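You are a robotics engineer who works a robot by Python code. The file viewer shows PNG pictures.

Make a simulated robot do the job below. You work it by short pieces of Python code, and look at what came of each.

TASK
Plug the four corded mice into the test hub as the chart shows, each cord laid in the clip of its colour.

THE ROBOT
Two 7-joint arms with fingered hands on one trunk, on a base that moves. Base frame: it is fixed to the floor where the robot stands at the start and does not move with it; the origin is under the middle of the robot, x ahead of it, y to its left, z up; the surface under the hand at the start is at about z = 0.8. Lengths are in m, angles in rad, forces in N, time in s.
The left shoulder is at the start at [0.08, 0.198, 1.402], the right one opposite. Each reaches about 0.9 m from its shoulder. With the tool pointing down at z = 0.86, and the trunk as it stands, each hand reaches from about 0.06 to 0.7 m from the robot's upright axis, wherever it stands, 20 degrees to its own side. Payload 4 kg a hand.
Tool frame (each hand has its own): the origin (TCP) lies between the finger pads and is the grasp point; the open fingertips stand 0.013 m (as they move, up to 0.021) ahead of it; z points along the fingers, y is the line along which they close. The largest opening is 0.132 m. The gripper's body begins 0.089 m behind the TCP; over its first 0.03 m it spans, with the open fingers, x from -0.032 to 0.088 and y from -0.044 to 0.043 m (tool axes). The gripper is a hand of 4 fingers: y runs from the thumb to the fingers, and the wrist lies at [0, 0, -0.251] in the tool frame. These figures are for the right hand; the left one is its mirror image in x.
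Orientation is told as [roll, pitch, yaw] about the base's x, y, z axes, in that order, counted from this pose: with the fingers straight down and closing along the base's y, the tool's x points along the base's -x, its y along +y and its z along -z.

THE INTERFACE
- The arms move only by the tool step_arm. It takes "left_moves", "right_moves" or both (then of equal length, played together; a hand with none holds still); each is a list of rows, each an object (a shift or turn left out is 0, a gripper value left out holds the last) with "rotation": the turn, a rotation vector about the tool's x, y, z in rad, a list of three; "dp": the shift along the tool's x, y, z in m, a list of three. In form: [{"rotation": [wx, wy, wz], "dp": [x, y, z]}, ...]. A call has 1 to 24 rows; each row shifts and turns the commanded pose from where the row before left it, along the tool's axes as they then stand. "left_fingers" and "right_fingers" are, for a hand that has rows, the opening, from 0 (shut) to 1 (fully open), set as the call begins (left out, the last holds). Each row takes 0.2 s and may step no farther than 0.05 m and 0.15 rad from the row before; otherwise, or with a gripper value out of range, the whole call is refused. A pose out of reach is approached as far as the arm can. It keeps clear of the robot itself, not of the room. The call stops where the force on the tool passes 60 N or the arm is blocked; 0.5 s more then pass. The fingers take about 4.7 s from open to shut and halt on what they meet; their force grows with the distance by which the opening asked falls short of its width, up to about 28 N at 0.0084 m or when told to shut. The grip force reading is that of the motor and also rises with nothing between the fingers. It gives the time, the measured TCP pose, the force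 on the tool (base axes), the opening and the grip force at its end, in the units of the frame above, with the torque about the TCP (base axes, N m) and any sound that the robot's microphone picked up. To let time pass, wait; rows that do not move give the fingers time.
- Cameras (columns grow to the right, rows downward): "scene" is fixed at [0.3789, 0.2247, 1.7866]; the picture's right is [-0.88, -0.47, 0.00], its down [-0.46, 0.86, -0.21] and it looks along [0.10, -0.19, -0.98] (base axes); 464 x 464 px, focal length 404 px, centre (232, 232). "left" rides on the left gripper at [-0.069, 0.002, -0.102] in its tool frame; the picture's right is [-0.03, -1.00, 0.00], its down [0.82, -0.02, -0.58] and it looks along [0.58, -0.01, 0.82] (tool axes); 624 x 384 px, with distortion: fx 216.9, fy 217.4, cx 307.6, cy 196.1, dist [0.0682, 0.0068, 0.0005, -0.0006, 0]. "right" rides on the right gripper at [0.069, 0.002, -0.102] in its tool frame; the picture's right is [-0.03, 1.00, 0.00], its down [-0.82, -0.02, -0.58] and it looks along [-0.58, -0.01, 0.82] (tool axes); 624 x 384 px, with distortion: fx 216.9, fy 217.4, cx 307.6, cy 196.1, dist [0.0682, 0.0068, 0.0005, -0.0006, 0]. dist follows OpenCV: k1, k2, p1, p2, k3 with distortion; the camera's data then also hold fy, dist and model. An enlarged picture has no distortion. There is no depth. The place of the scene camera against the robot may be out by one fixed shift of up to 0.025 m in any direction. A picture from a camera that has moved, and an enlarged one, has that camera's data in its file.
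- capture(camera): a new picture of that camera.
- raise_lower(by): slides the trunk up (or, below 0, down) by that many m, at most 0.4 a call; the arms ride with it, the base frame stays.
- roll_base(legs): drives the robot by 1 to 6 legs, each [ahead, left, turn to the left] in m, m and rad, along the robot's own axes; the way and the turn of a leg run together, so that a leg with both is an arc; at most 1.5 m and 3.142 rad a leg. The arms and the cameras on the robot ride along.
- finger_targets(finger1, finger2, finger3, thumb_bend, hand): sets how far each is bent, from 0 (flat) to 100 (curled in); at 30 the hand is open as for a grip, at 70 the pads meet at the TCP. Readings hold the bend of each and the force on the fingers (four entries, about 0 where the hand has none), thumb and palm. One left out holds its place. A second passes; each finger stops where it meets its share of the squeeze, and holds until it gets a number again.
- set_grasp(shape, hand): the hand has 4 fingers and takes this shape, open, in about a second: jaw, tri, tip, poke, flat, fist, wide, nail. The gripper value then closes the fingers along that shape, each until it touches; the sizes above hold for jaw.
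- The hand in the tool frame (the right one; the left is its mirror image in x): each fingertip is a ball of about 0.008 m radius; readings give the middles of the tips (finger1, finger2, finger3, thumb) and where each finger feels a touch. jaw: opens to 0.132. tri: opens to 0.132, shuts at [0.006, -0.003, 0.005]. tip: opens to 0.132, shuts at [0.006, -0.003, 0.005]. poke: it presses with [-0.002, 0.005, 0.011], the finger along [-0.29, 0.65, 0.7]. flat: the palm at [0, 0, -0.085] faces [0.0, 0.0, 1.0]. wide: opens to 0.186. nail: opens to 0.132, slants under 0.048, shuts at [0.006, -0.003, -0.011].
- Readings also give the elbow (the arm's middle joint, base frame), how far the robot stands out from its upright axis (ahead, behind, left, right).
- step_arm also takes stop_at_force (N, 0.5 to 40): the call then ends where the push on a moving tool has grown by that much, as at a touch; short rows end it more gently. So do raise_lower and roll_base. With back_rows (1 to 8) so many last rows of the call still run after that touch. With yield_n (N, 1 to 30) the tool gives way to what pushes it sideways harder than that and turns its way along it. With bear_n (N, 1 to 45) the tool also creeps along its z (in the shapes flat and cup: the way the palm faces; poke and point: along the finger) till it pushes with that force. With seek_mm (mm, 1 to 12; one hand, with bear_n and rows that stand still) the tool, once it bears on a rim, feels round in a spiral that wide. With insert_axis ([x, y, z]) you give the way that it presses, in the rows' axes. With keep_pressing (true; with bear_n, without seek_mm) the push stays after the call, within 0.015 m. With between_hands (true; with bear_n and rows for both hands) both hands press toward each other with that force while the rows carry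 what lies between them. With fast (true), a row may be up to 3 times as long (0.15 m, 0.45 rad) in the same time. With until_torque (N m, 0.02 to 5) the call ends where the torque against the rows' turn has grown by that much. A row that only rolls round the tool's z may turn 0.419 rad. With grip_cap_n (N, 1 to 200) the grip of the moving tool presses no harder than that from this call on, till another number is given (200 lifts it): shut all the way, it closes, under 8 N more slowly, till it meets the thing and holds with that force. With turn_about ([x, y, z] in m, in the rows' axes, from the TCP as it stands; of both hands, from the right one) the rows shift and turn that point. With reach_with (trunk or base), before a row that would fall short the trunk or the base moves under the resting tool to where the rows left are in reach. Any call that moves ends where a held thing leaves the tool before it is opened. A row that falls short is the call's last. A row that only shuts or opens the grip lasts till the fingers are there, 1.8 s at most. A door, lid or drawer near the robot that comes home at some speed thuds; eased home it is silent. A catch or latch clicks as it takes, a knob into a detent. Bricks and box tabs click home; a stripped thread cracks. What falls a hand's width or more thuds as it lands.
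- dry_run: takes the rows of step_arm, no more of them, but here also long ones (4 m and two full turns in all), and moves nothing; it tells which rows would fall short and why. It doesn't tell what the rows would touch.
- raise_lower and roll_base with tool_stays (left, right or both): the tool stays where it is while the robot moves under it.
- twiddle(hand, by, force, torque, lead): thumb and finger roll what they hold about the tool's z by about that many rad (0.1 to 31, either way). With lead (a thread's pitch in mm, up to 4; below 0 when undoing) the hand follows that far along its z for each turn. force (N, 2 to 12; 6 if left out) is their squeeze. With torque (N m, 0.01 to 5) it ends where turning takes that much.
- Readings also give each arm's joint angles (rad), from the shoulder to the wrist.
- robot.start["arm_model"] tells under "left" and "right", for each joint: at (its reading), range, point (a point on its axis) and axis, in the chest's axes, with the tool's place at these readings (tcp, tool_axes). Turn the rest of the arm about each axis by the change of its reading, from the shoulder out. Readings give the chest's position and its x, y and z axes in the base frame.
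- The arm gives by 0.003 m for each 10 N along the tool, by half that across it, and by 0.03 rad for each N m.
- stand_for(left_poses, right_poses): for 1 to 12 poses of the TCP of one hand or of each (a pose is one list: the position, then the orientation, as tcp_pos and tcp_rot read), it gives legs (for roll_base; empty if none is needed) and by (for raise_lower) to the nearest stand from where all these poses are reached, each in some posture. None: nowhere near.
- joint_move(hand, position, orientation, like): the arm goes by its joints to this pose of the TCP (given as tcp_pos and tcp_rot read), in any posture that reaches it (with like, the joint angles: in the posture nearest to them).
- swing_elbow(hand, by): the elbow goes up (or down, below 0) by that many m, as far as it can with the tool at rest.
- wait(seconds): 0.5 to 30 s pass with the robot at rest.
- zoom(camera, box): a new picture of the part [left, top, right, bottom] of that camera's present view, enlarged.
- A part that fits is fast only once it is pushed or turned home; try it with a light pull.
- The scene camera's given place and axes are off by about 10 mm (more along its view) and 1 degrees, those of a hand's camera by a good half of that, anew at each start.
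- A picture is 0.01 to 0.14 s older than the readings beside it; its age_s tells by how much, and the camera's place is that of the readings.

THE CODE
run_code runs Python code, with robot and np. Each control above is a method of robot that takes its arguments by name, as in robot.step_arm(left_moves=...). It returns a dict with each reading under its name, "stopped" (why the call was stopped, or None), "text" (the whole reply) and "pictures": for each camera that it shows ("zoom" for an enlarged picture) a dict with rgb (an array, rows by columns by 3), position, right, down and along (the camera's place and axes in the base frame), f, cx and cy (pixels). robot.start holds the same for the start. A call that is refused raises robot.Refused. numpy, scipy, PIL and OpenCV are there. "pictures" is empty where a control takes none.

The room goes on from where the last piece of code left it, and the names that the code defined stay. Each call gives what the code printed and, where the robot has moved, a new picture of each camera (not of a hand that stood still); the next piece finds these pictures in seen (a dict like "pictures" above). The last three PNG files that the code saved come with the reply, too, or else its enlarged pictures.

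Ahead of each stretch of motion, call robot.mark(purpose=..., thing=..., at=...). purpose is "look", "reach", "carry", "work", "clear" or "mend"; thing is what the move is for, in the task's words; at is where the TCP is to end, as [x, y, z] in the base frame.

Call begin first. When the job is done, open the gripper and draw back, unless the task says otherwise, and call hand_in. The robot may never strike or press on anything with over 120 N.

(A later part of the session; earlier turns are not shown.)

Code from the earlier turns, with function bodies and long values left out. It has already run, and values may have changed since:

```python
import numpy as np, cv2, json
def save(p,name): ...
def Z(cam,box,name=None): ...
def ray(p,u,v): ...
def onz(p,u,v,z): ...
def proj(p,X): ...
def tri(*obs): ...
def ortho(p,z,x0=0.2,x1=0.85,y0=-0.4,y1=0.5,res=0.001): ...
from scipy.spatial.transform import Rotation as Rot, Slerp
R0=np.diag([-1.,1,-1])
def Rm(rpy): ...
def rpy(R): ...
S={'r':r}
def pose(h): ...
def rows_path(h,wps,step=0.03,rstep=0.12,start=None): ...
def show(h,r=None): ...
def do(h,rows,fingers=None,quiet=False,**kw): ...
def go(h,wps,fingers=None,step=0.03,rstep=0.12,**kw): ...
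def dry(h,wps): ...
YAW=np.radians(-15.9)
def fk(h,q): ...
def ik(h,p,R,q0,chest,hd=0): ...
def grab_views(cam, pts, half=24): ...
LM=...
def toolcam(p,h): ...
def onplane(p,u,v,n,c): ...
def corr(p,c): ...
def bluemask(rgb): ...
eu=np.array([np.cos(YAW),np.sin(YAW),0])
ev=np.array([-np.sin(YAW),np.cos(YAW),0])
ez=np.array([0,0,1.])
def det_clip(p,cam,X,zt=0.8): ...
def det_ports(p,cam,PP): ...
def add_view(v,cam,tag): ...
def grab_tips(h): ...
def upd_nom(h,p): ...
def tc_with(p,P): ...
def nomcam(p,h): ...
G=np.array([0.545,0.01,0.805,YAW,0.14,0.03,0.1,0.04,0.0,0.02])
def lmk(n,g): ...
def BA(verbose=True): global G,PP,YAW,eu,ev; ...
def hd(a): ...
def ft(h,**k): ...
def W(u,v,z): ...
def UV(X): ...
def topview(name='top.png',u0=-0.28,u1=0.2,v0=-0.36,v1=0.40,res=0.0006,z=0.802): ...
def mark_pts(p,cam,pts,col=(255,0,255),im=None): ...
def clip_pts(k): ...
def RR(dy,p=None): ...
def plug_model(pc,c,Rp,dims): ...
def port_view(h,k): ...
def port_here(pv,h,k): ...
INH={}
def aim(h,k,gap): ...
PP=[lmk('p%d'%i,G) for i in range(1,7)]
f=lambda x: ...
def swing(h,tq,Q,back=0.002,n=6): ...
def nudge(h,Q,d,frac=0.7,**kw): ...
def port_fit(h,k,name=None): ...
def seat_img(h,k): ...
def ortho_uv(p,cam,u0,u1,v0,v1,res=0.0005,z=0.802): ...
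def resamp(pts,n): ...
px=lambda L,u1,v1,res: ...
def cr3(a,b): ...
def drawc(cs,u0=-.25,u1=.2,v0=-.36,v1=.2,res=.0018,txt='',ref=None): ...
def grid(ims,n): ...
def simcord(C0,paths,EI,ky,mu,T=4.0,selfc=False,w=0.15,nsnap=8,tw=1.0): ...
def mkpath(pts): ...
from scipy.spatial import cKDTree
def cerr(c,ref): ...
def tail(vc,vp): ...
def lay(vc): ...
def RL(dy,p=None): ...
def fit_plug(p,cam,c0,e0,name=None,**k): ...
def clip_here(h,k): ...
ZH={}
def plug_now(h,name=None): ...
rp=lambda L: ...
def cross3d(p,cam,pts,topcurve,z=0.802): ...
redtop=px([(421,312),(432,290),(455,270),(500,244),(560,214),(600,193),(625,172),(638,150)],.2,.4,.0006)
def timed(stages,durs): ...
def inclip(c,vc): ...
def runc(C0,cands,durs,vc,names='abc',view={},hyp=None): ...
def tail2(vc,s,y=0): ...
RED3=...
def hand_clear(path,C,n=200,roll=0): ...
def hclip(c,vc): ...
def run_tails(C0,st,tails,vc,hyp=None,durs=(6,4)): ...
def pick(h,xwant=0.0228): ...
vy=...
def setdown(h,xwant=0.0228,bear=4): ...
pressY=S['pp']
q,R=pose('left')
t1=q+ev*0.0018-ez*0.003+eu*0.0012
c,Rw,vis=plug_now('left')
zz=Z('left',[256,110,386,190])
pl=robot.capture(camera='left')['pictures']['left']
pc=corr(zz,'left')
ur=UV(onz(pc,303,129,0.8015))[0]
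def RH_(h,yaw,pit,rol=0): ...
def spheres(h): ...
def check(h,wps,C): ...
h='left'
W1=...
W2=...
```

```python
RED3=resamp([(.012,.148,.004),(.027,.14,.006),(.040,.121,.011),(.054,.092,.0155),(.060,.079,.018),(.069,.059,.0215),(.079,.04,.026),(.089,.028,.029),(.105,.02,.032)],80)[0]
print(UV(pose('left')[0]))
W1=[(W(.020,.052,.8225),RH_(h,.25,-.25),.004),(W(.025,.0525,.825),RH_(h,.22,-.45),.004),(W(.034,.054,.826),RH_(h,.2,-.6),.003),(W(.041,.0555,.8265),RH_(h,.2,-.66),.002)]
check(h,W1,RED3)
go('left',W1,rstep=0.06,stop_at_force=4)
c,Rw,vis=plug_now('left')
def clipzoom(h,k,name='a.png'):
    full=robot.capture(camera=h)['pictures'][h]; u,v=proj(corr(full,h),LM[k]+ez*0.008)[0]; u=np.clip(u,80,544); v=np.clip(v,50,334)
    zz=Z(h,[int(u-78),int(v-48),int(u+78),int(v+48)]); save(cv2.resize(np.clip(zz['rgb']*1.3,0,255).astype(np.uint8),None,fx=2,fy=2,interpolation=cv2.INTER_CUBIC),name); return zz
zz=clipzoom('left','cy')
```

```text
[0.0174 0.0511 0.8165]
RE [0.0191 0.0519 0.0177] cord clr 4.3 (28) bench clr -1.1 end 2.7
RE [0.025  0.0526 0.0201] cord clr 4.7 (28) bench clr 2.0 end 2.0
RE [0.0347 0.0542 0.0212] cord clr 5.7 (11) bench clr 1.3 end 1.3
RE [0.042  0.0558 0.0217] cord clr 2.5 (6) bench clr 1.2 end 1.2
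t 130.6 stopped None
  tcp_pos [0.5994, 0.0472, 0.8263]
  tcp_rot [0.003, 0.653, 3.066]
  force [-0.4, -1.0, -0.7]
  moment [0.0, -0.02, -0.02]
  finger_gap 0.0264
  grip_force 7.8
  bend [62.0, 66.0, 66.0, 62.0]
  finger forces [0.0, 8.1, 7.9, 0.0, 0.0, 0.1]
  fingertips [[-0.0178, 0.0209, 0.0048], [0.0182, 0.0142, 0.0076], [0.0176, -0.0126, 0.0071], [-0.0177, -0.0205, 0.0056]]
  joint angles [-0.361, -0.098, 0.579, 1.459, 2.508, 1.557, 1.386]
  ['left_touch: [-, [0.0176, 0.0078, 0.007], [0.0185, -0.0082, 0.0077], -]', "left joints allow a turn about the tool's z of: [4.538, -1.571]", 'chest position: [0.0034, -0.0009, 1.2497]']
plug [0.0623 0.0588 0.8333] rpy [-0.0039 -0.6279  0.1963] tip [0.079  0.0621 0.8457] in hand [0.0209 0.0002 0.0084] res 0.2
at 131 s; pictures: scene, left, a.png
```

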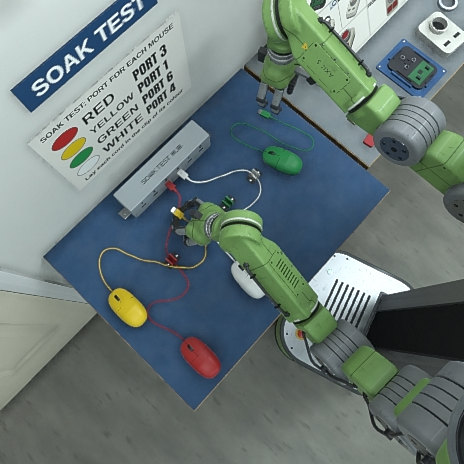

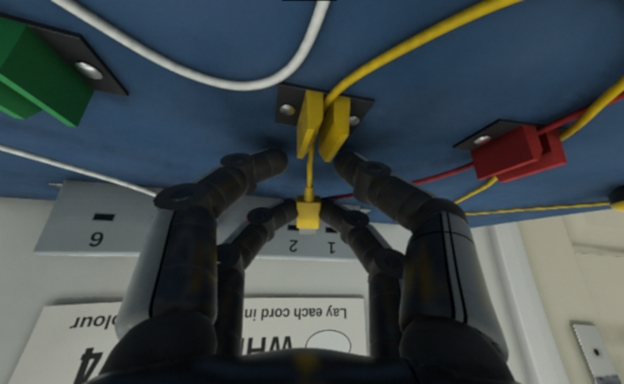

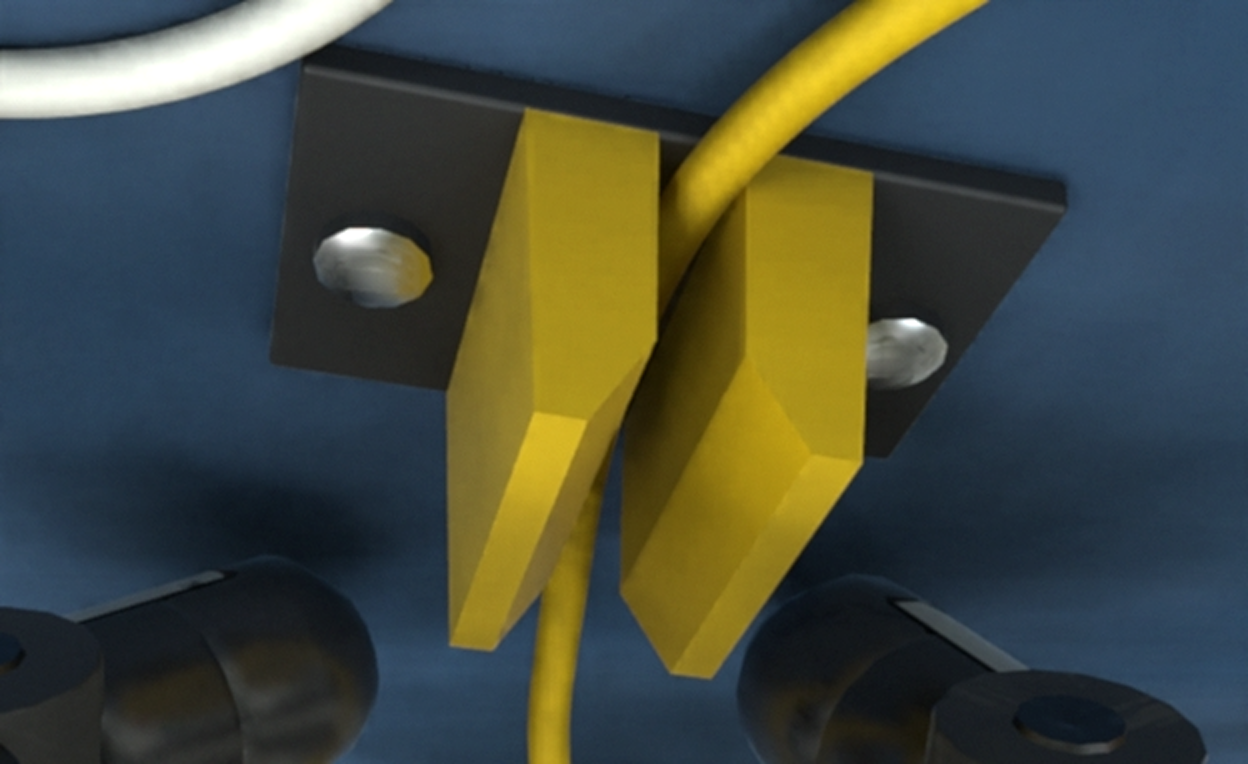

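```python
robot.mark(purpose='carry',thing='yellow mouse plug, to port 1',at=W(0.107,0.1,0.839).tolist())
INH['left']=(np.array([0.0202,0.0002,0.0072]),INH['left'][1])
W2=[(W(.049,.058,.832),RH_(h,.22,-.68,-.05),.004),(W(.058,.066,.837),RH_(h,.28,-.68,-.12),.004),(W(.068,.082,.8445),RH_(h,.3,-.62,-.2),.004),(W(.082,.097,.8435),RH_(h,.2,-.52,-.2),.004)]
check(h,W2+[(W(.092,.101,.840),RH_(h,.1,-.35,-.1))],RED3)
go('left',W2,rstep=0.06,stop_at_force=4)
zz=clipzoom('left','cy'); topview('b.png',v0=-0.1);
```

```text
RE [0.0518 0.0581 0.0257] cord clr 2.6 (7) bench clr 1.0 end 5.8
RE [0.0609 0.0659 0.0308] cord clr 2.5 (16) bench clr 5.8 end 9.8
RE [0.0706 0.0813 0.0382] cord clr -1.7 (17) bench clr 9.8 end 16.7
RE [0.0839 0.0959 0.037 ] cord clr 1.3 (2) bench clr 16.6 end 16.6
RE [0.0926 0.1003 0.0332] cord clr 6.7 (0) bench clr 16.6 end 16.8
t 134.8 stopped None
  tcp_pos [0.6514, 0.0758, 0.8435]
  tcp_rot [0.198, 0.53, 3.066]
  force [0.5, -0.9, -0.8]
  moment [-0.02, 0.02, 0.02]
  finger_gap 0.0264
  grip_force 8.3
  bend [62.0, 66.0, 66.0, 62.0]
  finger forces [0.1, 8.1, 8.0, 0.0, 0.1, 0.0]
  fingertips [[-0.0178, 0.0209, 0.0048], [0.0182, 0.0142, 0.0076], [0.0176, -0.0126, 0.0071], [-0.0177, -0.0205, 0.0056]]
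  joint angles [-0.138, 0.12, 0.574, 1.26, 2.794, 1.698, 1.082]
  ['left_touch: [-, [0.0181, 0.0084, 0.0064], [0.0179, -0.0082, 0.0074], -]', "left joints allow a turn about the tool's z of: [4.014, -1.92]", 'chest position: [0.004, -0.0011, 1.2501]']
at 135 s; pictures: scene, left, a.png, b.png
```

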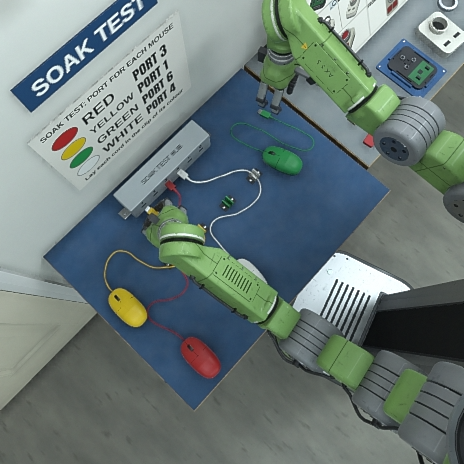

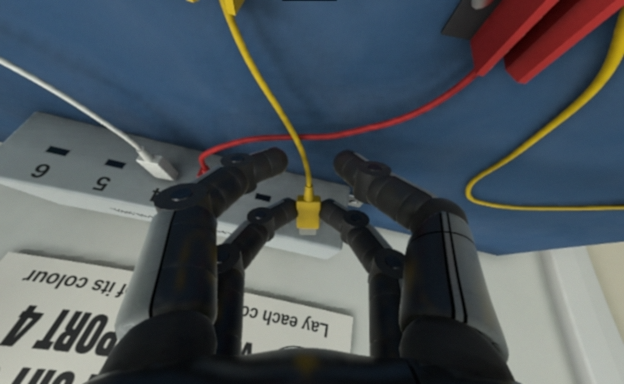

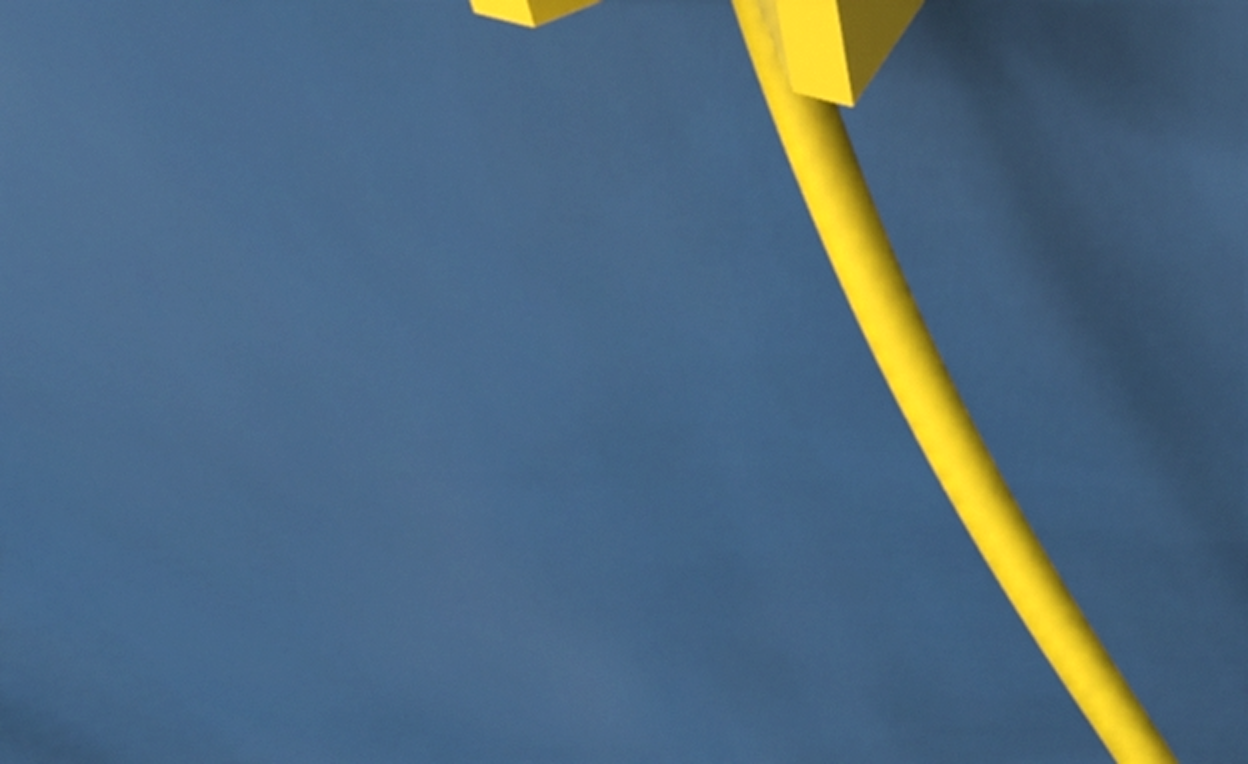

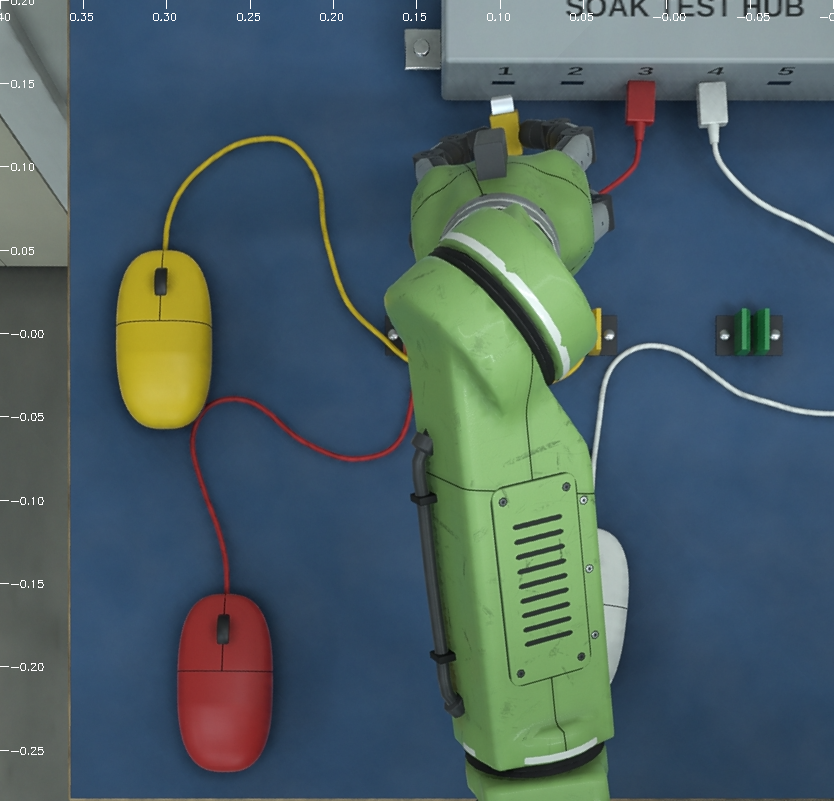

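```python
pc=corr(zz,'left')
for uv in [(775,10),(800,90),(830,180)]: print(UV(onplane(pc,uv[0]/2,uv[1]/2,eu,W(0.012,0,0)@eu)))
print('corner',UV(onplane(pc,793/2,92/2,eu,W(0.012,0,0)@eu)))
Q=RH_(h,0.005,-0.02); tipt=INH['left'][0]+INH['left'][1][:,0]*0.021; tq=PP[0]-eu*0.005-Q@tipt; print(UV(tq))
go('left',[(W(.091,.1,.838),RH_(h,.1,-.35,-.1),0.003),(tq-ez*0.002,Q,0.003),(tq-ez*0.002,Q)],rstep=0.05,stop_at_force=4)
ZH['left']=0.007
plug_now('left'); tq,Q,e=aim('left',1,0.0); zz=clipzoom('left','cy','b.png')
```

```text
[0.012  0.0525 0.811 ]
[0.012  0.0553 0.8159]
[0.012  0.0584 0.8211]
corner [0.012  0.0551 0.8161]
[0.093  0.1001 0.8384]
t 138.0 stopped None
  tcp_pos [0.663, 0.076, 0.837]
  tcp_rot [0.001, 0.015, 2.87]
  force [-0.3, 0.1, 0.1]
  moment [0.02, 0.01, -0.02]
  finger_gap 0.0264
  grip_force 7.9
  bend [62.0, 66.0, 66.0, 62.0]
  finger forces [0.0, 8.1, 7.8, 0.0, 0.0, 0.0]
  fingertips [[-0.0178, 0.0209, 0.0048], [0.0182, 0.0142, 0.0076], [0.0176, -0.0126, 0.0071], [-0.0177, -0.0205, 0.0056]]
  joint angles [-0.204, 0.737, 0.398, 0.562, 2.445, 2.072, 0.805]
  ['left_touch: [-, [0.0177, 0.0082, 0.0069], [0.018, -0.0077, 0.0073], -]', "left joints allow a turn about the tool's z of: [3.84, -2.269]", 'chest position: [0.0045, -0.0013, 1.2501]']
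plug [0.112  0.1014 0.8302] rpy [-0.0115 -0.0112  0.0118] tip [0.133  0.1017 0.8304] in hand [0.02   0.0002 0.007 ] res 0.16
plug [0.112  0.1014 0.8302] rpy [-0.0082 -0.0113  0.0122] tip [0.133  0.1017 0.8304] in hand [0.02   0.0002 0.007 ] res 0.16
port edges {1: 24, 2: 0, 3: 0, 4: 0, 5: 9} port [0.1381 0.1017 0.8305] [0.0007 0.0055]
port - tip (u,v,z) [ 0.0051 -0.      0.0001]
at 138 s; pictures: scene, left, a.png, b.png
```

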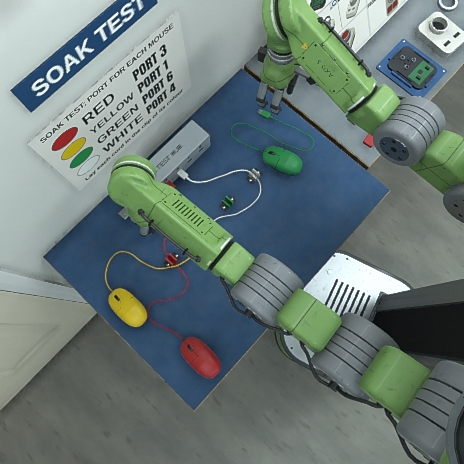

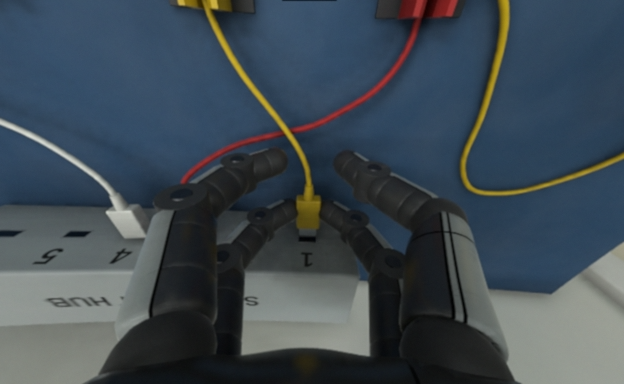

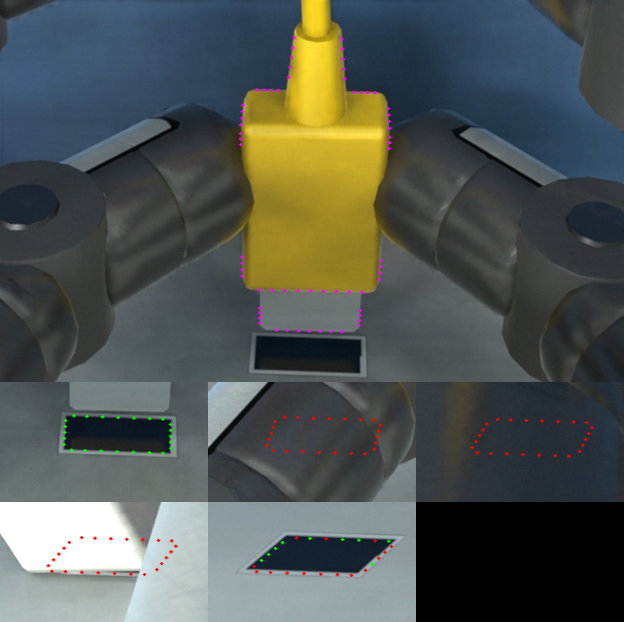

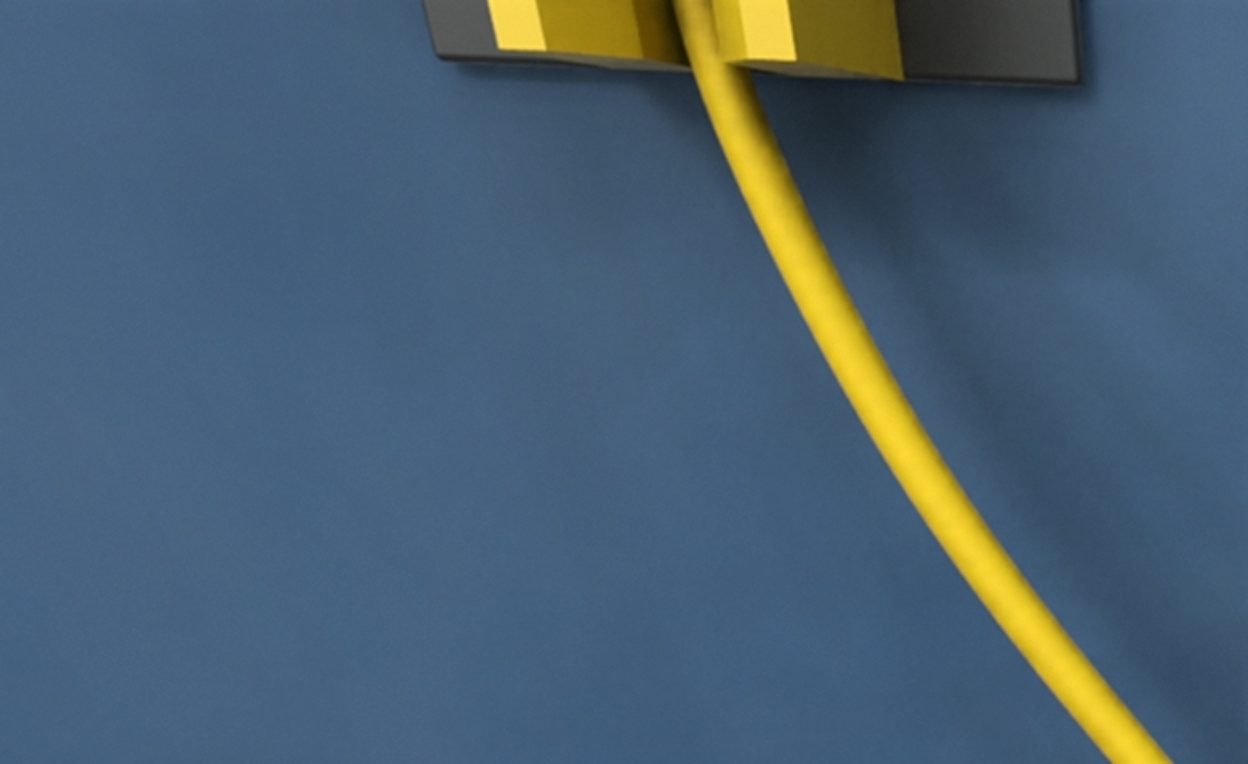

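```python
robot.mark(purpose='work',thing='yellow mouse plug, into port 1',at=(tq+eu*0.009).tolist())
nudge('left',Q,eu*0.0036+ez*0.0005,frac=0,stop_at_force=3,quiet=True)
tq,Q,e=aim('left',1,0.0); print(S['r']['stopped'],UV(S['r']['left_tcp_pos']))
```

```text
plug [0.1163 0.1006 0.8301] rpy [-0.007  -0.073   0.0203] tip [0.1372 0.101  0.8316] in hand [0.0201 0.0002 0.007 ] res 0.18
port edges {1: 14, 2: 0, 3: 0, 4: 7, 5: 24} port [0.1383 0.1005 0.8303] [ 0.0005 -0.0004]
port - tip (u,v,z) [ 0.0011 -0.0006 -0.0013]
None [0.0973 0.1007 0.8371]
at 139 s; pictures: scene, left, a.png
```

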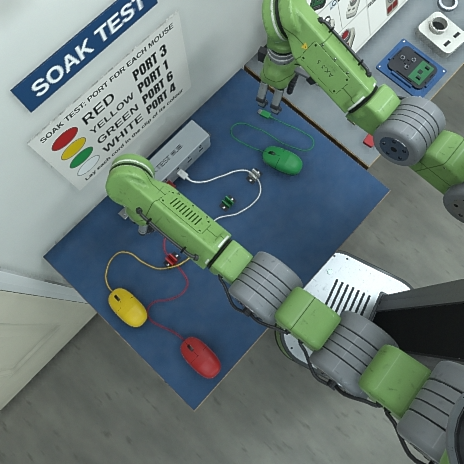

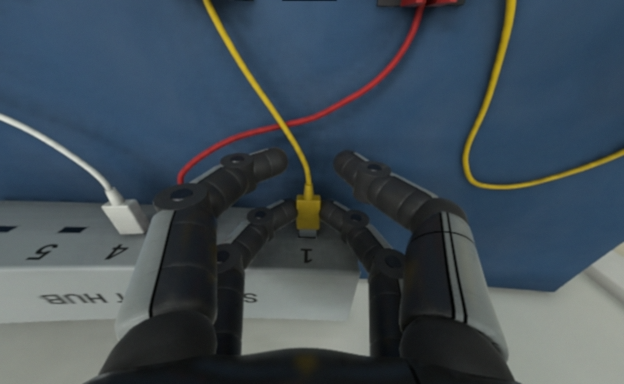

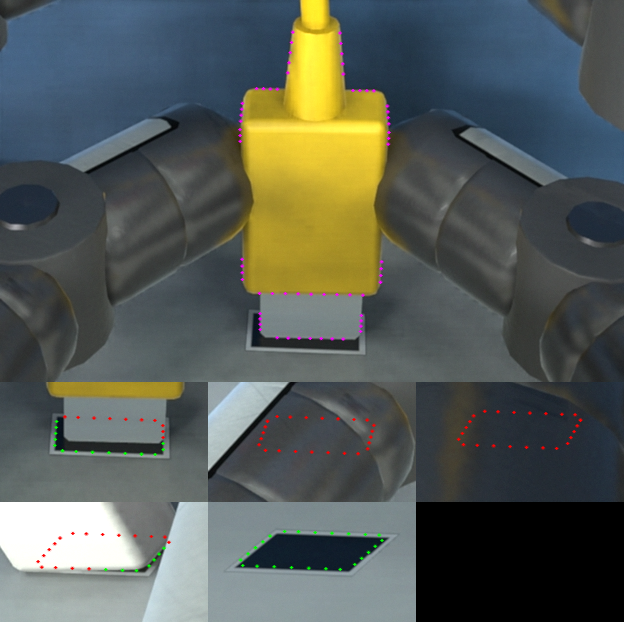

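```python
q,R=pose('left'); tipt=INH[h][0]+INH[h][1][:,0]*0.021; Q2=Slerp([0,1],Rot.from_matrix([R,Q]))(0.55).as_matrix()
t1=q+R@tipt-ev*0.0004-ez*0.001-Q2@tipt
go('left',[(t1,Q2,0.002),(t1+eu*0.006,None,0.0014)],rstep=0.025,stop_at_force=5)
c,Rw,vis=plug_now('left'); save(cv2.resize(np.clip(S['pp']['rgb']*1.4,0,255).astype(np.uint8),None,fx=2,fy=2,interpolation=cv2.INTER_CUBIC),'a.png')
```

```text
t 140.8 stopped stopped in row 7 (left hand): the force on the tool changed by as much as was asked; the commanded pose now lies on the row's line, as far along as the tool got
  tcp_pos [0.6689, 0.0723, 0.8366]
  tcp_rot [-0.002, -0.026, 2.862]
  force [-2.5, 0.8, 0.3]
  moment [-0.01, 0.03, 0.03]
  finger_gap 0.0264
  grip_force 7.8
  bend [62.0, 66.0, 66.0, 62.0]
  finger forces [0.0, 7.6, 8.6, 0.1, 0.0, 0.0]
  fingertips [[-0.0178, 0.0209, 0.0048], [0.0176, 0.013, 0.0061], [0.0176, -0.0126, 0.0071], [-0.0177, -0.0205, 0.0056]]
  joint angles [-0.209, 0.89, 0.272, 0.459, 2.466, 2.018, 0.831]
  ['left_touch: [-, [0.0184, 0.0082, 0.006], [0.019, -0.0077, 0.0067], -]', "left joints allow a turn about the tool's z of: [3.84, -2.094]", 'chest position: [0.0042, -0.0011, 1.2501]', "stopped in row 7 (left hand): the force on the tool changed by as much as was asked; the commanded pose now lies on the row's line, as far along as the tool got"]
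plug [0.1187 0.0993 0.8305] rpy [-0.011  -0.0576  0.04  ] tip [0.1396 0.1002 0.8317] in hand [ 0.0196 -0.0001  0.007 ] res 0.24
at 141 s; pictures: scene, left, a.png
```

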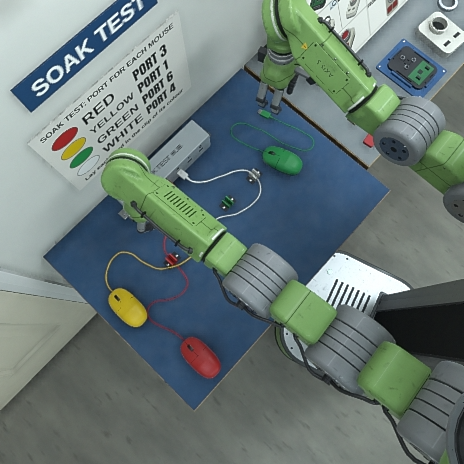

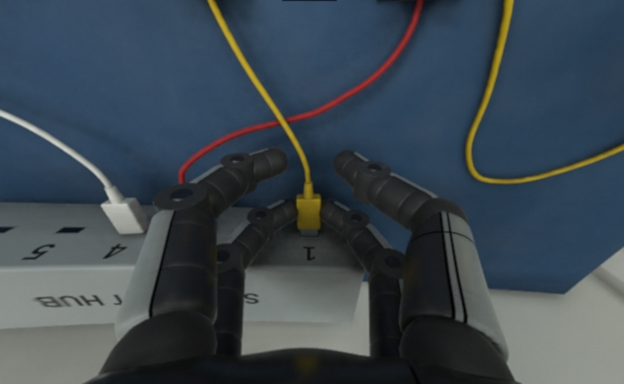

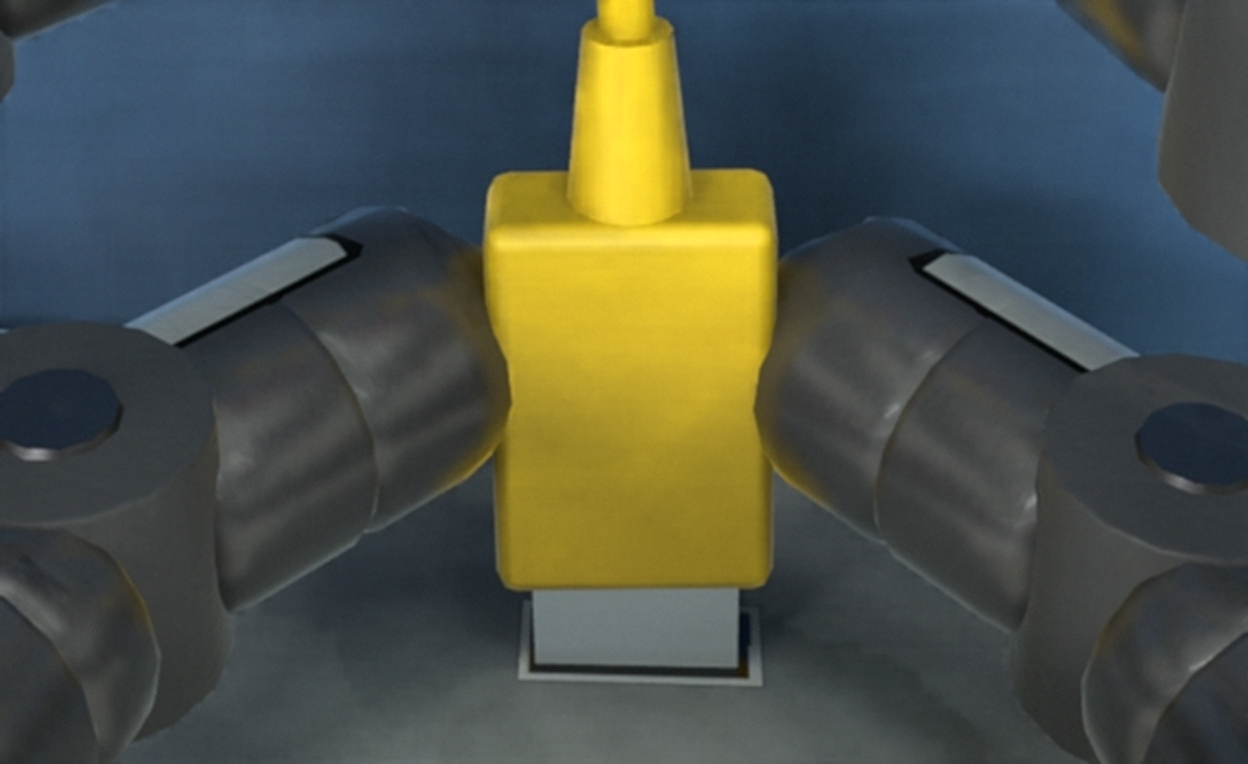

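```python
ft('left',finger2=77,finger3=77)
c,Rw,vis=plug_now('left'); save(cv2.resize(np.clip(S['pp']['rgb']*1.4,0,255).astype(np.uint8),None,fx=2,fy=2,interpolation=cv2.INTER_CUBIC),'a.png')
```

```text
t 141.7 stopped None
  tcp_pos [0.6685, 0.0716, 0.8383]
  tcp_rot [-0.002, -0.026, 2.862]
  force [-2.8, 0.6, 0.0]
  moment [-0.03, 0.03, 0.07]
  finger_gap 0.0264
  grip_force 7.6
  bend [62.0, 67.0, 66.0, 62.0]
  finger forces [0.1, 7.7, 8.1, 0.0, 0.0, 0.0]
  fingertips [[-0.0178, 0.0209, 0.0048], [0.0184, 0.0126, 0.0065], [0.0176, -0.0138, 0.0072], [-0.0177, -0.0205, 0.0056]]
  joint angles [-0.209, 0.888, 0.276, 0.459, 2.464, 2.021, 0.827]
  ['left_mean force: [-2.43, 1.44, -0.25]', 'left_touch: [-, [0.0173, 0.0074, 0.0057], [0.0187, -0.0092, 0.0068], -]', 'right_mean force: [0.15, -0.21, 0.03]', 'chest position: [0.0042, -0.0012, 1.2501]']
plug [0.1195 0.0992 0.8307] rpy [-0.0184 -0.016   0.037 ] tip [0.1404 0.1    0.8311] in hand [ 0.0198 -0.0006  0.007 ] res 0.24
at 142 s; pictures: scene, a.png
```

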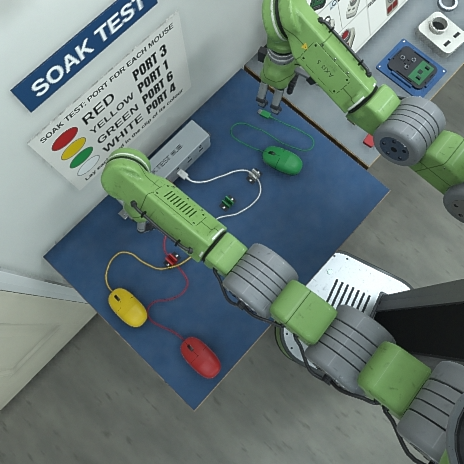

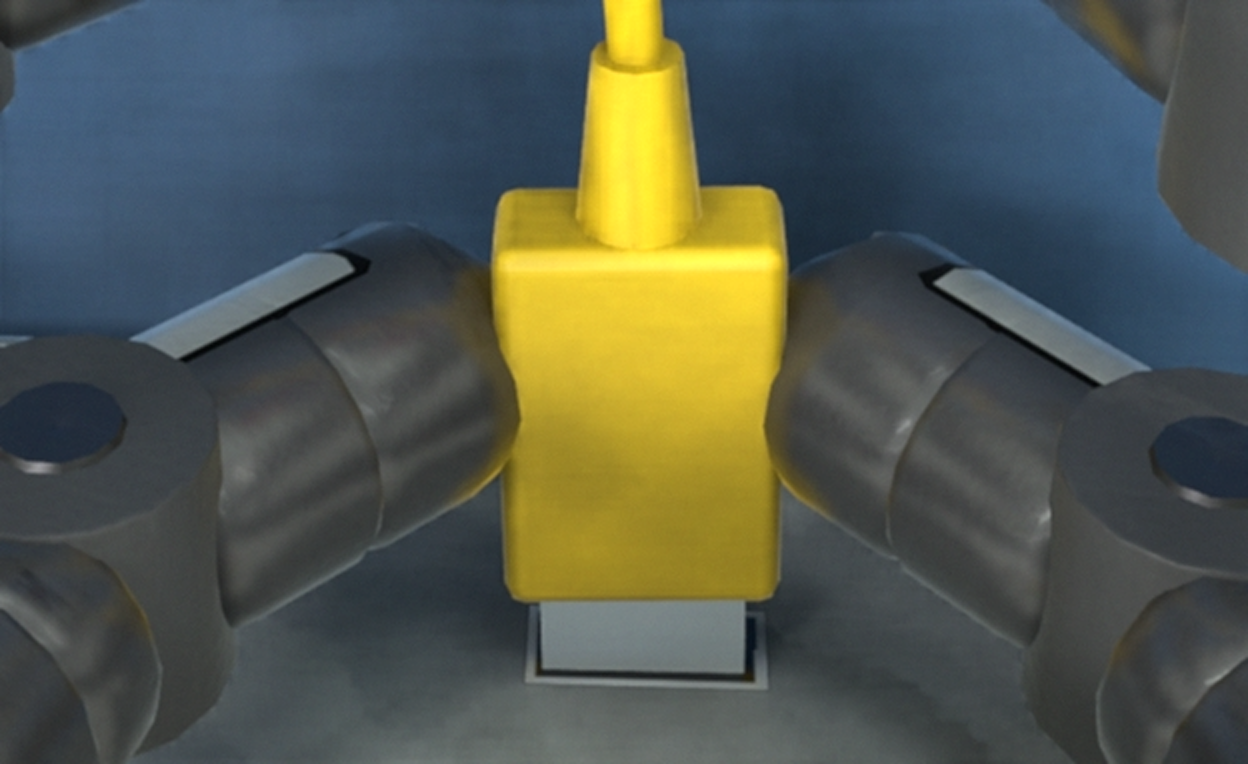

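```python
q,R=pose('left'); fp=np.array([0.018,0,0.007]); Q2=Rot.from_rotvec(-ev*0.06).as_matrix()@R
t1=q+eu*0.002+ev*0.0011+ez*0.0003; t2=t1+R@fp+eu*0.011+ez*0.0005-Q2@fp
go('left',[(t1,None,0.0013),(t2,Q2,0.0016)],stop_at_force=13)
save(cv2.resize(seat_img('left',1),None,fx=2,fy=2,interpolation=cv2.INTER_CUBIC),'a.png')
```

```text
t 143.9 stopped None
  tcp_pos [0.6787, 0.0721, 0.8354]
  tcp_rot [0.0, 0.03, 2.862]
  force [-8.4, 2.6, 0.4]
  moment [0.01, 0.07, 0.03]
  finger_gap 0.0264
  grip_force 7.6
  bend [62.0, 66.0, 66.0, 62.0]
  finger forces [0.0, 7.8, 8.0, 0.0, 0.0, 0.0]
  fingertips [[-0.0178, 0.0209, 0.0048], [0.0184, 0.0126, 0.0065], [0.0176, -0.0138, 0.0072], [-0.0177, -0.0205, 0.0056]]
  joint angles [-0.208, 0.869, 0.267, 0.503, 2.501, 1.965, 0.855]
  ['left_touch: [-, [0.0174, 0.0078, 0.0062], [0.019, -0.0085, 0.0067], -]', "left joints allow a turn about the tool's z of: [3.84, -2.094]", 'chest position: [0.0024, -0.0008, 1.2485]']
at 144 s; pictures: scene, left, a.png
```

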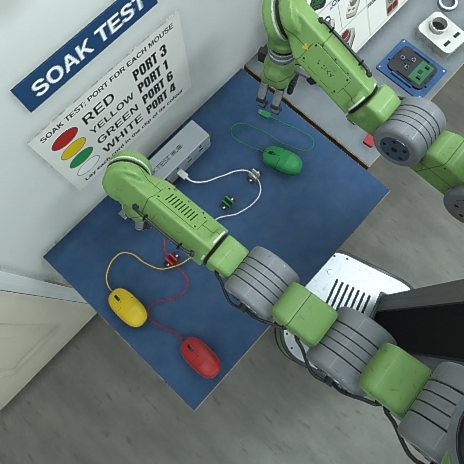

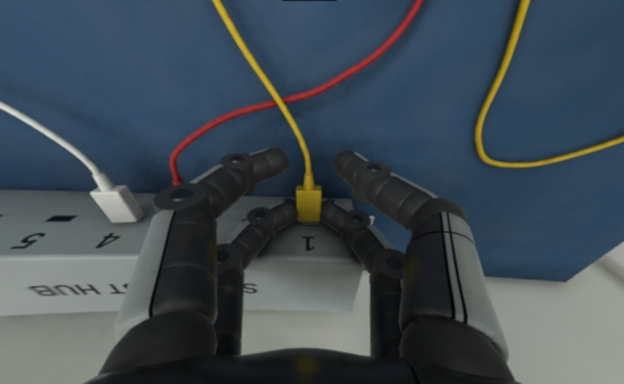

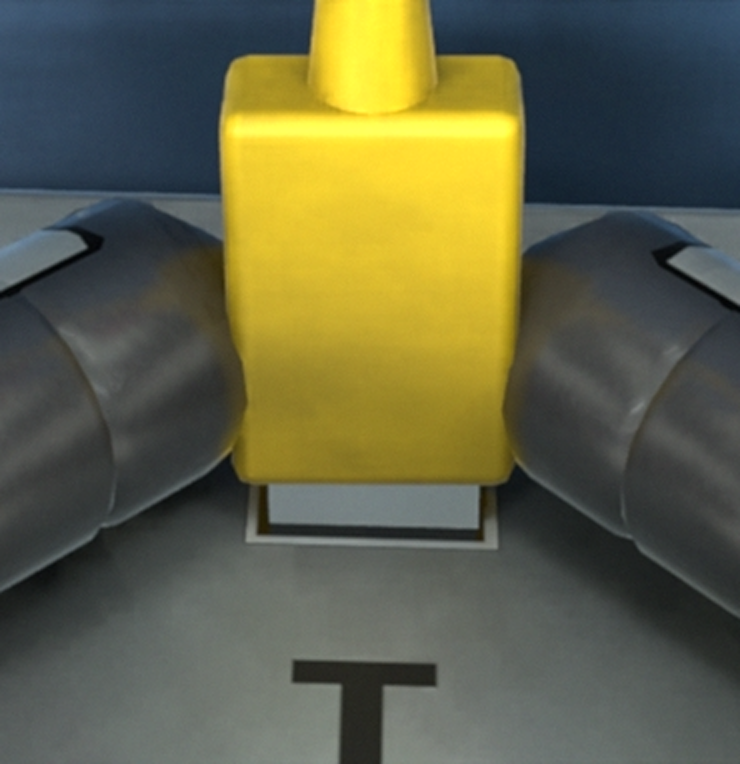

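```python
i0=seat_img('left',1)
q,R=pose('left')
go('left',[(q-eu*0.0045,None,0.0015),(q-eu*0.0045,None),(q-eu*0.0045,None)])
save(cv2.resize(np.hstack([i0,seat_img('left',1)]),None,fx=1.6,fy=1.6,interpolation=cv2.INTER_CUBIC),'a.png')
```

```text
t 145.7 stopped None
  tcp_pos [0.6775, 0.0725, 0.8388]
  tcp_rot [0.0, 0.035, 2.859]
  force [3.3, -1.1, -0.6]
  moment [0.03, 0.02, -0.02]
  finger_gap 0.0264
  grip_force 7.2
  bend [62.0, 66.0, 66.0, 62.0]
  finger forces [0.0, 8.2, 7.1, 0.0, 0.0, 0.0]
  fingertips [[-0.0178, 0.0209, 0.0048], [0.0184, 0.0126, 0.0065], [0.0176, -0.0138, 0.0072], [-0.0177, -0.0205, 0.0056]]
  joint angles [-0.206, 0.817, 0.319, 0.536, 2.48, 2.0, 0.834]
  ['left_mean force: [0.56, -0.89, -1.18]', 'left_touch: [-, [0.018, 0.0072, 0.0053], [0.0191, -0.0077, 0.0066], -]', 'right_mean force: [0.04, -0.21, 0.08]', "left joints allow a turn about the tool's z of: [3.84, -2.094]", 'chest position: [0.0047, -0.0009, 1.2502]']
at 146 s; pictures: scene, a.png
```

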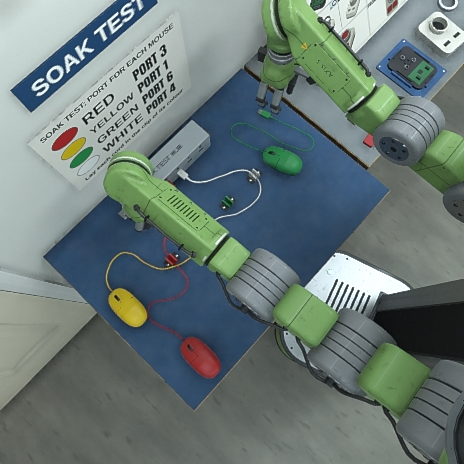

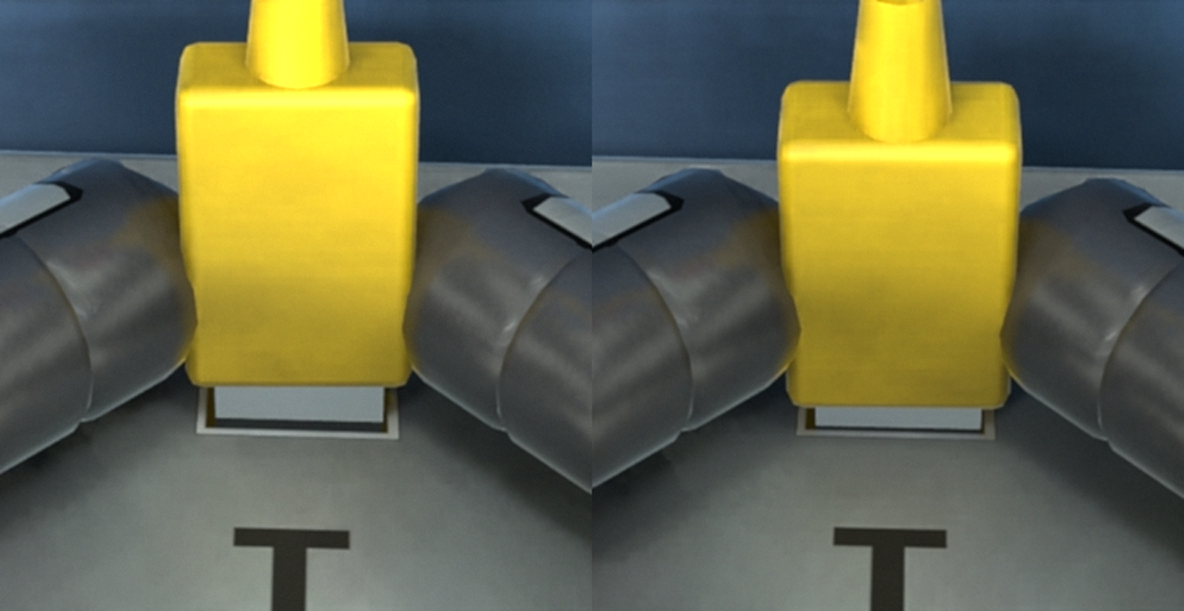

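```python
robot.mark(purpose='mend',thing='yellow mouse plug, push it home from behind',at=W(0.092,0.1,0.835).tolist())
ft('left',finger2=63,finger3=63)
INH['left']=(np.array([0.0135,0,0.0075]),np.diag([1.,-1,-1])); ZH['left']=None
def plug_in_port(h,k):
    Pt,pv=port_fit(h,k); q,R=pose(h); p=robot.capture(camera=h)['pictures'][h]; n=nomcam(p,h)
    Rt=np.stack([p['right'],p['down'],p['along']],1)@np.stack([n['right'],n['down'],n['along']],1).T; qt=p['position']-Rt@n['position']
    print('port in tool',Rt.T@(Pt-qt),'tcp',UV(q),UV(qt)); return Rt.T@(Pt-qt)
pt=plug_in_port('left',1)
zz=Z('left',[256,166,360,230]); save(cv2.resize(np.clip(zz['rgb']*1.4,0,255).astype(np.uint8),None,fx=2,fy=2,interpolation=cv2.INTER_CUBIC),'a.png')
```

```text
t 146.8 stopped None
  tcp_pos [0.6768, 0.0719, 0.838]
  tcp_rot [0.0, 0.035, 2.861]
  force [0.3, 0.8, -0.5]
  moment [0.03, 0.01, -0.02]
  finger_gap 0.0269
  grip_force 0.1
  bend [62.0, 63.0, 63.0, 62.0]
  finger forces [0.0, 0.1, 0.1, 0.0, 0.1, 0.0]
  fingertips [[-0.0178, 0.0209, 0.0048], [0.0182, 0.0191, 0.0061], [0.0181, -0.0201, 0.005], [-0.0177, -0.0205, 0.0056]]
  joint angles [-0.206, 0.815, 0.321, 0.538, 2.478, 2.004, 0.833]
  ['left_mean force: [0.87, -0.29, -0.62]', 'right_mean force: [0.05, 0.01, 0.02]', 'chest position: [0.0039, -0.001, 1.2499]']
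port edges {1: 11, 2: 1, 3: 0, 4: 6, 5: 21} port [0.1393 0.1007 0.8325] [0.0006 0.0004]
port in tool [0.0317 0.0006 0.0088] tcp [0.1078 0.1001 0.838 ] [0.1072 0.1016 0.8401]
at 147 s; pictures: scene, a.png
```

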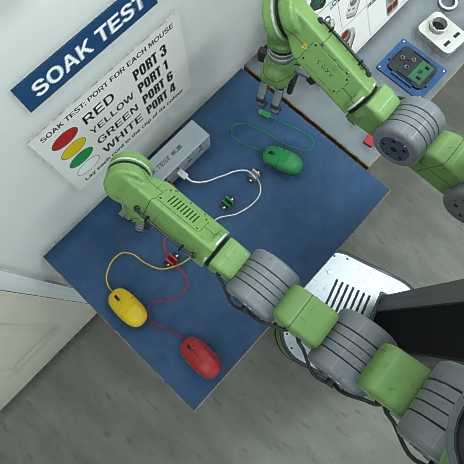

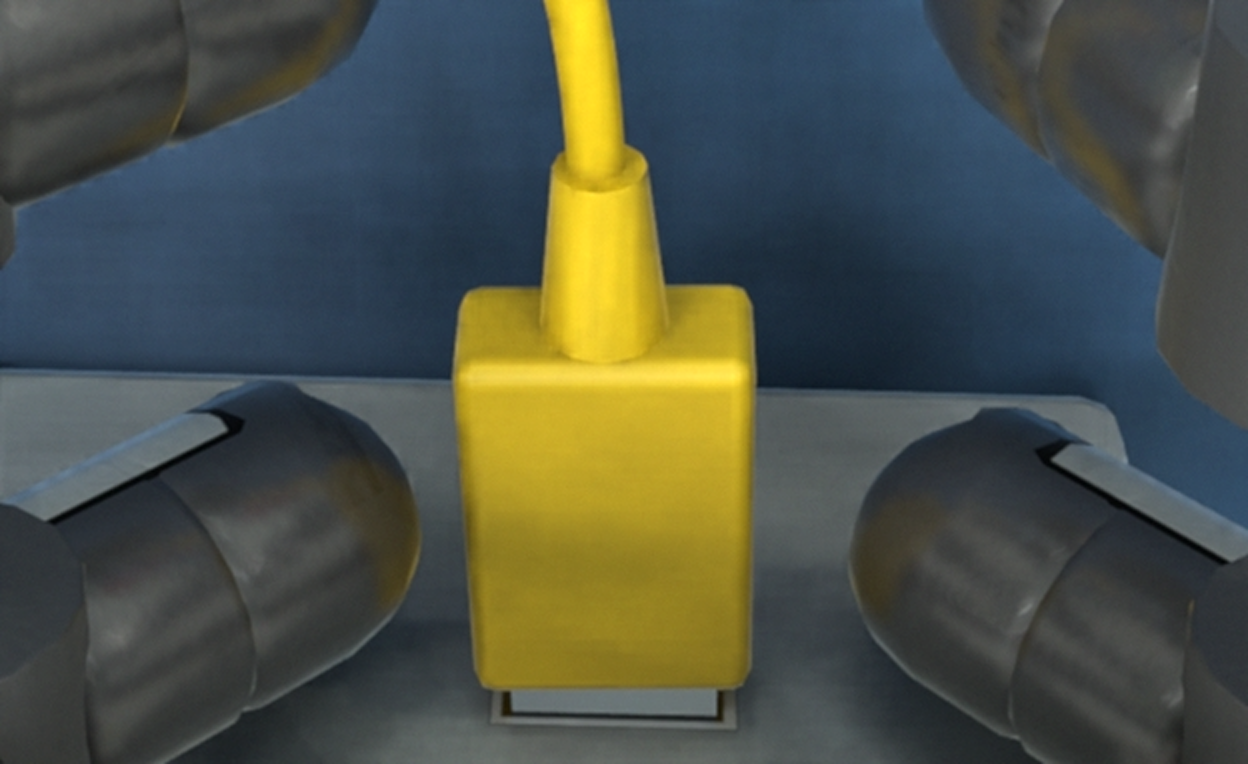

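```python
q,R=pose('left'); fp=np.array([0.018,0,0.003]); tp=q+R@np.array([-0.0035,0.001,0.0068]); Q2=RH_('left',0.05,0.02)
go('left',[(tp-Q2@fp,Q2,0.005),(tp-Q2@fp,Q2)],stop_at_force=4,quiet=True)
pt=plug_in_port('left',1)
zz=Z('left',[256,176,360,240]); save(cv2.resize(np.clip(zz['rgb']*1.4,0,255).astype(np.uint8),None,fx=2,fy=2,interpolation=cv2.INTER_CUBIC),'a.png')
```

```text
port edges {1: 10, 2: 12, 3: 0, 4: 3, 5: 0} port [0.1398 0.1006 0.8312] [-0.0007 -0.0002]
port in tool [0.0536 0.0013 0.0034] tcp [0.0862 0.0988 0.8348] [0.0863 0.0994 0.8354]
at 148 s; pictures: scene, left, a.png
```

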